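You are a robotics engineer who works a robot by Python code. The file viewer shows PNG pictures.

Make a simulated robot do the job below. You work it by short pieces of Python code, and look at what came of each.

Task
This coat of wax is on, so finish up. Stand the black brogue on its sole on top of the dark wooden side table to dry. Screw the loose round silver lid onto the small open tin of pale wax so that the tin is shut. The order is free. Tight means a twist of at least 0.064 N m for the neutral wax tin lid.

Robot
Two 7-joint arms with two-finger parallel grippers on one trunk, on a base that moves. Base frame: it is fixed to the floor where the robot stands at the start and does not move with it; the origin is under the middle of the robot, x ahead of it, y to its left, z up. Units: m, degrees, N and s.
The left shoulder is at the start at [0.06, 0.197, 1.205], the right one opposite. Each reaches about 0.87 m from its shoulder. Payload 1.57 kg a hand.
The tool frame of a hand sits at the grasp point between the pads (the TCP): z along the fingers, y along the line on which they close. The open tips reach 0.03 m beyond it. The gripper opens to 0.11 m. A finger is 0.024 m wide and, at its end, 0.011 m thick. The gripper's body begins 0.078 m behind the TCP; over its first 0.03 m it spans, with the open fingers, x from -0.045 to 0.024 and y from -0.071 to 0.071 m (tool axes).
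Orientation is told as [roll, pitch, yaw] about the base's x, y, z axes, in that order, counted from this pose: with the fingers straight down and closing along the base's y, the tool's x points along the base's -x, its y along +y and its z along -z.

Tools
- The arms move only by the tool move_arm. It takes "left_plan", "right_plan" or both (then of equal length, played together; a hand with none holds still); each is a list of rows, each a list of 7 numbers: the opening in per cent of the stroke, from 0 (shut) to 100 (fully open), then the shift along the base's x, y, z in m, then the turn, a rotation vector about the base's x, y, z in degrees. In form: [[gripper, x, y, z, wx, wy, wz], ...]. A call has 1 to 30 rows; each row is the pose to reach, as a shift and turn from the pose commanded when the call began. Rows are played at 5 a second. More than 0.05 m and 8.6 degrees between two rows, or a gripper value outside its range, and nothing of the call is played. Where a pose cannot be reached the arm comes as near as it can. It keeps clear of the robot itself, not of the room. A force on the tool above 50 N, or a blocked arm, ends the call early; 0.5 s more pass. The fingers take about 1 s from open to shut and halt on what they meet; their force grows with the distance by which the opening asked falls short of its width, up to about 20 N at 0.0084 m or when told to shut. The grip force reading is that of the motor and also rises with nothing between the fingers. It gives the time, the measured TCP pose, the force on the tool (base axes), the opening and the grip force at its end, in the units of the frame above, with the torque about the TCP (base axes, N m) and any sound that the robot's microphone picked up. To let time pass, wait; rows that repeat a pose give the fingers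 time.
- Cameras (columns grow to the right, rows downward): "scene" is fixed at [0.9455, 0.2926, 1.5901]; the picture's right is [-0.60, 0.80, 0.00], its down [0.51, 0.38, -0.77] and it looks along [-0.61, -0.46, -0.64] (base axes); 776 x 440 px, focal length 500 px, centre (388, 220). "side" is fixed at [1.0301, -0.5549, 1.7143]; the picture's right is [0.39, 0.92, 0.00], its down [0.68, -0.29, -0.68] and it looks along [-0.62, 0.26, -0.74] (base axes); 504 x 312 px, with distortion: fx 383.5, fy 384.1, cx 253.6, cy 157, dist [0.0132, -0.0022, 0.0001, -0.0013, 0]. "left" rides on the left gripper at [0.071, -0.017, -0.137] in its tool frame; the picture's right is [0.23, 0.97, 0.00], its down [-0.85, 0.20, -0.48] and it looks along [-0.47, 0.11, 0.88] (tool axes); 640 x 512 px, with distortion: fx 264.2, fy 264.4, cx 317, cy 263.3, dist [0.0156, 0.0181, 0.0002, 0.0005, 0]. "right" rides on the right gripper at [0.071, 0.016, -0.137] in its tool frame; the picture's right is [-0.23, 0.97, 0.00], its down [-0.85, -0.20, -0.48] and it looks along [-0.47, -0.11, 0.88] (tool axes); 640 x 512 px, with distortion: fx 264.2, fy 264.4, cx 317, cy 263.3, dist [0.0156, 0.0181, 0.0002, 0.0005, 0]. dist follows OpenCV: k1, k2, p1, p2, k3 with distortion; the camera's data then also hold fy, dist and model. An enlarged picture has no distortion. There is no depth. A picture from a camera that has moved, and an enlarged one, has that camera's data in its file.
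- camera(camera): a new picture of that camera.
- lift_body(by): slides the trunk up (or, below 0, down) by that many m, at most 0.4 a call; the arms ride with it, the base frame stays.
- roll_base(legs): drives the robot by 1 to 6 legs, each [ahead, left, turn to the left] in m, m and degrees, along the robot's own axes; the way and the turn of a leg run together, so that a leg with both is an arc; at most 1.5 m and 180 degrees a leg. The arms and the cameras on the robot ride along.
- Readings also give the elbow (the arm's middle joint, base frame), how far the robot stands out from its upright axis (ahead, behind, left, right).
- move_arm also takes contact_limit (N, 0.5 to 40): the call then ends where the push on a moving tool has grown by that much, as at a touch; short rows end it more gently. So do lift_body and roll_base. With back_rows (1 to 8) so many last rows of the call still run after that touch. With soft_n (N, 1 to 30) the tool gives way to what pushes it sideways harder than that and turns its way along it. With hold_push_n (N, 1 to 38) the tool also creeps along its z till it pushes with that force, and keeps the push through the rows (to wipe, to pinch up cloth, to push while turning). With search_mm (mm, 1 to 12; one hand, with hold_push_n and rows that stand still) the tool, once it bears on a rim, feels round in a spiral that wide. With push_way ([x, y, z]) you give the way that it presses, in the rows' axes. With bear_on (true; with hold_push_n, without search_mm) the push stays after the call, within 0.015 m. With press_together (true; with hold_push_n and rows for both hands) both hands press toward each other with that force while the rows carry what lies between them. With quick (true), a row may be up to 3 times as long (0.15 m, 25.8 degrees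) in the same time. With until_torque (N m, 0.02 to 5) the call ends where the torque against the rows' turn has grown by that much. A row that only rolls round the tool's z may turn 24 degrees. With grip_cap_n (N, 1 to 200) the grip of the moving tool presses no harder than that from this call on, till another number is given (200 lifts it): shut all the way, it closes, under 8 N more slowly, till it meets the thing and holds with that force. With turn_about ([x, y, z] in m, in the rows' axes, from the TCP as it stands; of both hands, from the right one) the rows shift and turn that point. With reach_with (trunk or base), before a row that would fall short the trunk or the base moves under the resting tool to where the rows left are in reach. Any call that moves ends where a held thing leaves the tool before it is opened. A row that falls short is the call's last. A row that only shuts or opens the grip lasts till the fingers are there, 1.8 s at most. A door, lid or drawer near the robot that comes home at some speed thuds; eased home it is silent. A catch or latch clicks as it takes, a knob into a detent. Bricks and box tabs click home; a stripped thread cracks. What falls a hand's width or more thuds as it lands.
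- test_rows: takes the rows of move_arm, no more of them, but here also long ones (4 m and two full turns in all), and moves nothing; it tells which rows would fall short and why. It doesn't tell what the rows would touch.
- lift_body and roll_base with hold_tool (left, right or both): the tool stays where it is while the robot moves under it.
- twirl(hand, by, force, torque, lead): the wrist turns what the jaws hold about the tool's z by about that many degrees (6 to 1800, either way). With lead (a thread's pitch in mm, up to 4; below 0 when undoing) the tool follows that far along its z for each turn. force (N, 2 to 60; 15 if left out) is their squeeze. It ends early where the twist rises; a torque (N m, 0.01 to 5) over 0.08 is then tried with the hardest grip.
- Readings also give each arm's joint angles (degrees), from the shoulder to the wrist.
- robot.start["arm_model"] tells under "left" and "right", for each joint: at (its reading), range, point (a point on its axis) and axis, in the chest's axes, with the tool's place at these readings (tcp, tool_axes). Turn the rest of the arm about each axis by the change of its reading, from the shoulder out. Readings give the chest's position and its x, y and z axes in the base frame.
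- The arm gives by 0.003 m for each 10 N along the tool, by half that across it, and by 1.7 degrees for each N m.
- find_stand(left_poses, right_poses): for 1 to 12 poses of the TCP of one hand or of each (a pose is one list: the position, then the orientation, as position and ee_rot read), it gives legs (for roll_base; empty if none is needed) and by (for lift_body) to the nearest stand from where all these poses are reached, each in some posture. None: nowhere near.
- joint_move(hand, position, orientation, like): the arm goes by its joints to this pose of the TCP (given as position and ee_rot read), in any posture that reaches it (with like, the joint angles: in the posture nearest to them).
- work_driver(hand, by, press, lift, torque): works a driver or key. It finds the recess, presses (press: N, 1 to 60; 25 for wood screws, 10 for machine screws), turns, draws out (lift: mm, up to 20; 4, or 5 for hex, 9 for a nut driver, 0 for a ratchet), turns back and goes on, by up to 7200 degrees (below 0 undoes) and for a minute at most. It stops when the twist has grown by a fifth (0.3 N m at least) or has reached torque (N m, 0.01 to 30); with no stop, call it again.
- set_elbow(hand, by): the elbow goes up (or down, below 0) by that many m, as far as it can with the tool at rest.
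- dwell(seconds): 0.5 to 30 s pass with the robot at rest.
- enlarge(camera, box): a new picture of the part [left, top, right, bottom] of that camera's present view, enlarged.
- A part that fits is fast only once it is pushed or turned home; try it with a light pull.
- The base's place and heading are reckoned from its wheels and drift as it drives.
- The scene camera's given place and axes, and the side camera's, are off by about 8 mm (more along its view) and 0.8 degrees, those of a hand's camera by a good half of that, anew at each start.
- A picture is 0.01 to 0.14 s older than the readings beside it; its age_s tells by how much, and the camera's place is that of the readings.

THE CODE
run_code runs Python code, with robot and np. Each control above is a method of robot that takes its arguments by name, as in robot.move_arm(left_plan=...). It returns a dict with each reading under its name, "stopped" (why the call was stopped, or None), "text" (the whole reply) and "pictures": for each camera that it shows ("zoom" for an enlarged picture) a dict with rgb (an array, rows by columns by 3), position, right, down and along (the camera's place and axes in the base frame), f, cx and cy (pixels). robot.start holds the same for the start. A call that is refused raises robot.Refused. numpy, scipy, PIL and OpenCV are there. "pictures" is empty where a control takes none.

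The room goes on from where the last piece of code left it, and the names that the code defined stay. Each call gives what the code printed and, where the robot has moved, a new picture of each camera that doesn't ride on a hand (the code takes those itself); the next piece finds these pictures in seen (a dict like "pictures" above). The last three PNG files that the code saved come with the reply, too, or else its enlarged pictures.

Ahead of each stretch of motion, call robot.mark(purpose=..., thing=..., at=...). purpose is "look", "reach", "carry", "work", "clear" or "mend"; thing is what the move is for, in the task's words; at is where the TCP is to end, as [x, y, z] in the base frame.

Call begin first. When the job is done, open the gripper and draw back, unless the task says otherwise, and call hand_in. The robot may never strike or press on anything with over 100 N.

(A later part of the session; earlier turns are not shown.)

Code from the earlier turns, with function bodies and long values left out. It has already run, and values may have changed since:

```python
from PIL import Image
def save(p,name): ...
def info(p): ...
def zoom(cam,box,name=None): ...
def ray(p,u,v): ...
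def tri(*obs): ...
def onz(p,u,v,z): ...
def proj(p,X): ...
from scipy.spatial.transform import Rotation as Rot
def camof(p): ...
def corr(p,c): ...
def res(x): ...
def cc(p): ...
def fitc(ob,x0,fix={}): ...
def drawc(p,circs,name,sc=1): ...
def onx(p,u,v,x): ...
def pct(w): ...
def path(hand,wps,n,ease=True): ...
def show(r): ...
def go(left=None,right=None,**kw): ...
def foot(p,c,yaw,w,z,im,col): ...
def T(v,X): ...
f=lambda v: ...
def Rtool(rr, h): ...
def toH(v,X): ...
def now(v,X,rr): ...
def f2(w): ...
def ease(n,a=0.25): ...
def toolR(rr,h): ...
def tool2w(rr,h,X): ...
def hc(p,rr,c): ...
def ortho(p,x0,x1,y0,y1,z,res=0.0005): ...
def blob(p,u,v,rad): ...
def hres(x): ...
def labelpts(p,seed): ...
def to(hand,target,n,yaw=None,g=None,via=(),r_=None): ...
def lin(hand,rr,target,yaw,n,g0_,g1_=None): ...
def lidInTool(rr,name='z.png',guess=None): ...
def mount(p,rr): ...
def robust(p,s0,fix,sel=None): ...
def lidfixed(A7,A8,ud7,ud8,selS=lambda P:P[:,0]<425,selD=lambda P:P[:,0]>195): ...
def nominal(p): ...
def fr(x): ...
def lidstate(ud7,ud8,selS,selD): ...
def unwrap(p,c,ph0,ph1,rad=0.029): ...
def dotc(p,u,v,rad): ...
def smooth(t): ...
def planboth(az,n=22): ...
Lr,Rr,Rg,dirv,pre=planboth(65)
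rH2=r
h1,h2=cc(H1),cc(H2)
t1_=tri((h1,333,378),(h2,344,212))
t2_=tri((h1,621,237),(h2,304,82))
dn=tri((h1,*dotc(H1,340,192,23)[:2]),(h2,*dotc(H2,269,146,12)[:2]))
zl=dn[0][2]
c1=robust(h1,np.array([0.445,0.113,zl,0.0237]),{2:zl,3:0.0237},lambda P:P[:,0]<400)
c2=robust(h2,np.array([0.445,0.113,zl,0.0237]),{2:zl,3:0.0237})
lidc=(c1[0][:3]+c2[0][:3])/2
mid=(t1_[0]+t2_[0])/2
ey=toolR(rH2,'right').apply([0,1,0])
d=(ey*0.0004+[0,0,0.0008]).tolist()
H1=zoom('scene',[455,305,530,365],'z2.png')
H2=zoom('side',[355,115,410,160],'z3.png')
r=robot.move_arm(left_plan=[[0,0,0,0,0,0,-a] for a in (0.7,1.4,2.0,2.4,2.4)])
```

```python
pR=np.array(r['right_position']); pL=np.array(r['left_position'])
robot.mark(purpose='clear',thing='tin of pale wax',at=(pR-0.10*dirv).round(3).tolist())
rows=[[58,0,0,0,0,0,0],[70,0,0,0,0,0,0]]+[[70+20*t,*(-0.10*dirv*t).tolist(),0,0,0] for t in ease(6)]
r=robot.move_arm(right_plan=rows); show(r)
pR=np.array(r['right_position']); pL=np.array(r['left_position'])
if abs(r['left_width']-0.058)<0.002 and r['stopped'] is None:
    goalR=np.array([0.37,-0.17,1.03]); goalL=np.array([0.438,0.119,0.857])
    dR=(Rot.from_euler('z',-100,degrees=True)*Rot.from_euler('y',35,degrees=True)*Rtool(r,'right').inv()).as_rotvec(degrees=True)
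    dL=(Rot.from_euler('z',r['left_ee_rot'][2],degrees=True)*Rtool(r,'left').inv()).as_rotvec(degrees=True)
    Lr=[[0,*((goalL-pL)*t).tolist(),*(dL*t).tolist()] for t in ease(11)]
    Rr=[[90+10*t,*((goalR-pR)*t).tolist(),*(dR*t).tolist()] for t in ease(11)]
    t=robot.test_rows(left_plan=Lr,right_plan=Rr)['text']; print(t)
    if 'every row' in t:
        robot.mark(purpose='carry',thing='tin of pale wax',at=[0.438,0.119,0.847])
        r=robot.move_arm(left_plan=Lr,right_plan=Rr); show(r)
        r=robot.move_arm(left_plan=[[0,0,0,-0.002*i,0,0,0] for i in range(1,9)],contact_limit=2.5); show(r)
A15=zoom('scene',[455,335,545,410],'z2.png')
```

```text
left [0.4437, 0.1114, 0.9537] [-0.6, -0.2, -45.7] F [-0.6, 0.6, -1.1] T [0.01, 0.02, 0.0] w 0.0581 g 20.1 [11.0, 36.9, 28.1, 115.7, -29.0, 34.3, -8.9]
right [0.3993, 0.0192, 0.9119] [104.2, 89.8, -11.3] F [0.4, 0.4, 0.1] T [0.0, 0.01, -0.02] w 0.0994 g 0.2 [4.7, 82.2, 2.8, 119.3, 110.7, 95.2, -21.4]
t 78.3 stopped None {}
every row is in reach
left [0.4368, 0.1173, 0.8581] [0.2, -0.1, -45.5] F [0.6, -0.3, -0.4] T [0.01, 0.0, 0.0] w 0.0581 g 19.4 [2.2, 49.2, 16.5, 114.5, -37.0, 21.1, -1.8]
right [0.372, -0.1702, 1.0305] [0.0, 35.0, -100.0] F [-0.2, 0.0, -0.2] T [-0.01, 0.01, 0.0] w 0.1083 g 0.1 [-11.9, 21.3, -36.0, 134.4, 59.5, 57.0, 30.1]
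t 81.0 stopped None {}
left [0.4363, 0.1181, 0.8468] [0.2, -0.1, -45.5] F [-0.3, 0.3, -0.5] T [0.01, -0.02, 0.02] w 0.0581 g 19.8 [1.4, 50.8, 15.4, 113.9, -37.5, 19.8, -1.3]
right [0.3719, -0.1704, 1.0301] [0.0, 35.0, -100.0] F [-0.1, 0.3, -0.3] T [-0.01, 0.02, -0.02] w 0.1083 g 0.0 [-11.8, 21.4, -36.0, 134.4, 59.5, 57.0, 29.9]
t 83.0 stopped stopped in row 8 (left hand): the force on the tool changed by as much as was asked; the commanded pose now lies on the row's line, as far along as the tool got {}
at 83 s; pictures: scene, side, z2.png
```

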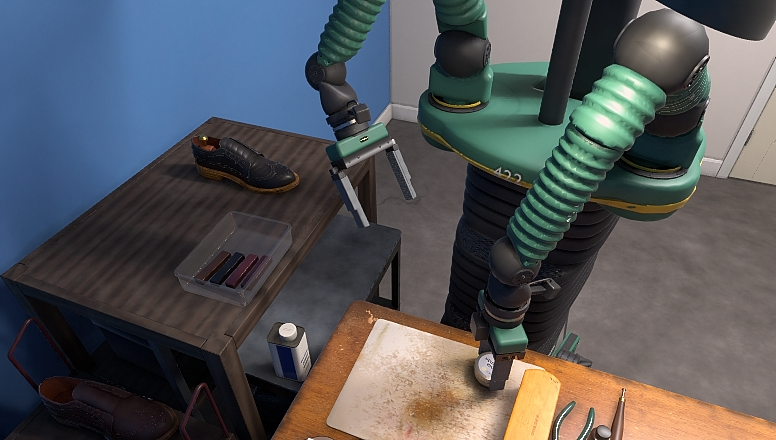

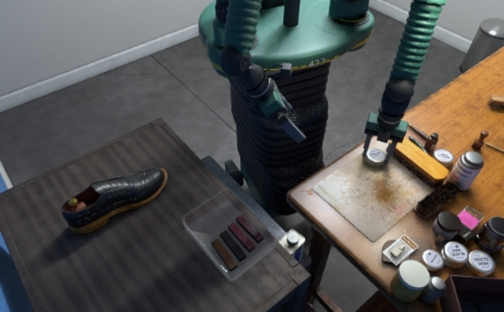

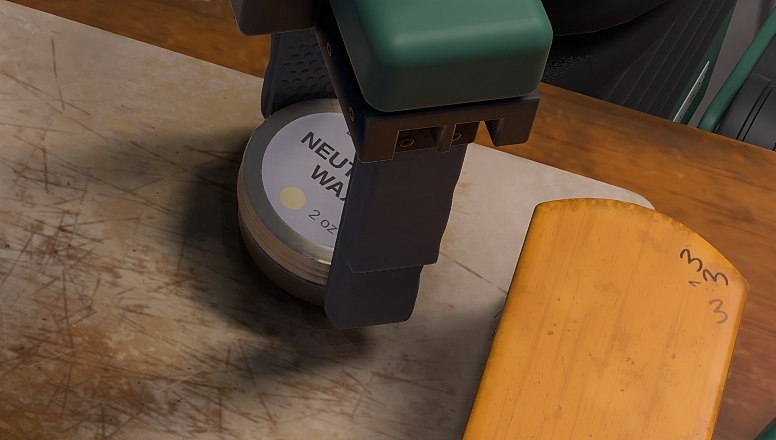

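```python
pL=np.array(r['left_position'])
rows=[[58,0,0,0,0,0,0],[66,0,0,0,0,0,0]]
for t in ease(9):
    s=smooth((t-0.3)/0.7)
    rows.append([66+34*float(s),float(-0.02*s),float(0.05*s),float(0.19*t),0,0,float(15*s)])
robot.mark(purpose='clear',thing='tin of pale wax',at=(pL+rows[-1][1:4]).round(3).tolist())
r=robot.move_arm(left_plan=rows); show(r)
E1=zoom('scene',[455,335,545,410],'z.png'); E2=zoom('side',[320,120,480,260],'z2.png'); E3=zoom('scene',[150,110,390,320],'z3.png')
```

```text
left [0.4163, 0.1684, 1.0357] [0.1, 0.0, -30.9] F [0.5, -0.3, -0.8] T [-0.01, -0.04, 0.0] w 0.11 g 0.3 [22.4, 19.2, 30.7, 121.8, -14.5, 42.3, -13.2]
right [0.3717, -0.1702, 1.0301] [0.0, 35.0, -100.0] F [0.7, 0.6, 0.0] T [0.02, 0.02, 0.0] w 0.1083 g 0.0 [-11.8, 21.5, -35.9, 134.3, 59.5, 57.1, 30.0]
t 85.9 stopped None {}
at 86 s; pictures: scene, side, z.png, z2.png, z3.png
```

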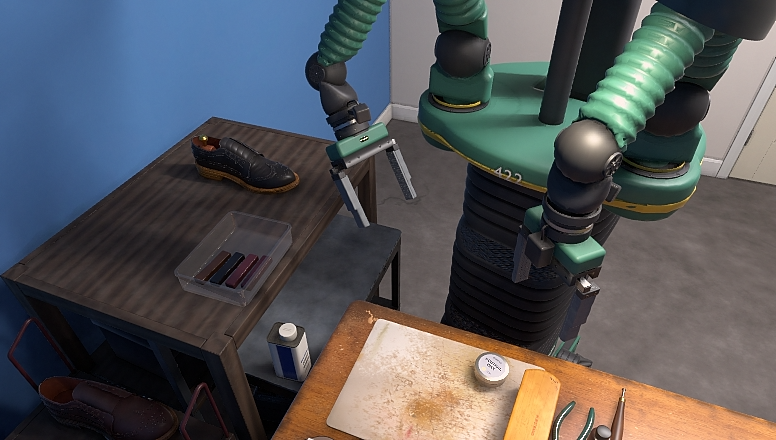

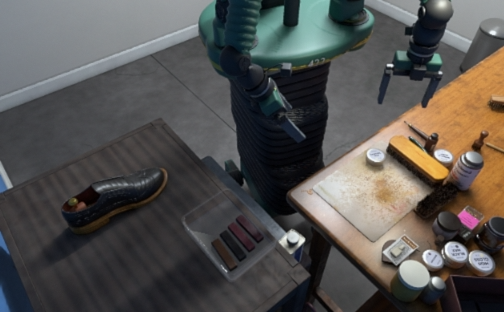

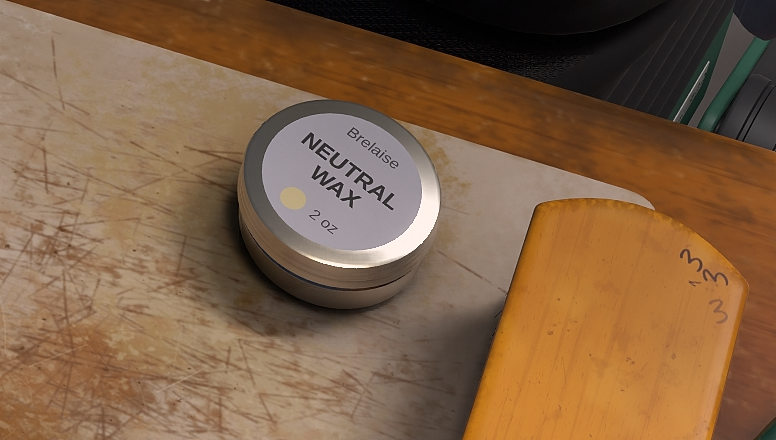

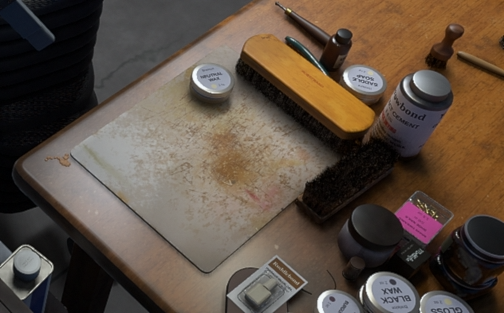

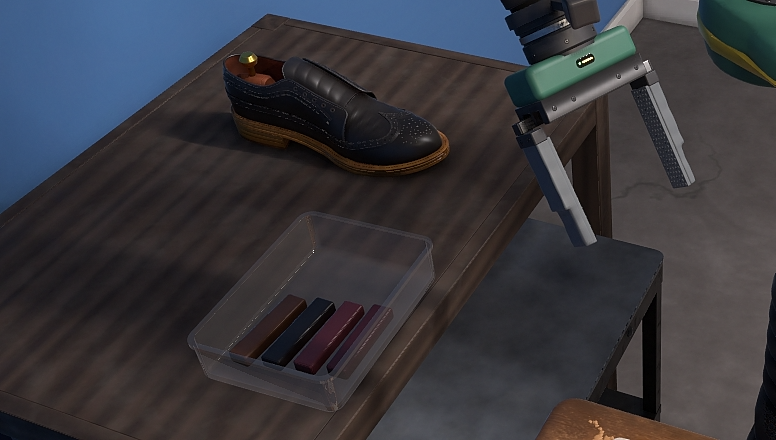

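Request:
hand_in()

```text
Handed in.
```

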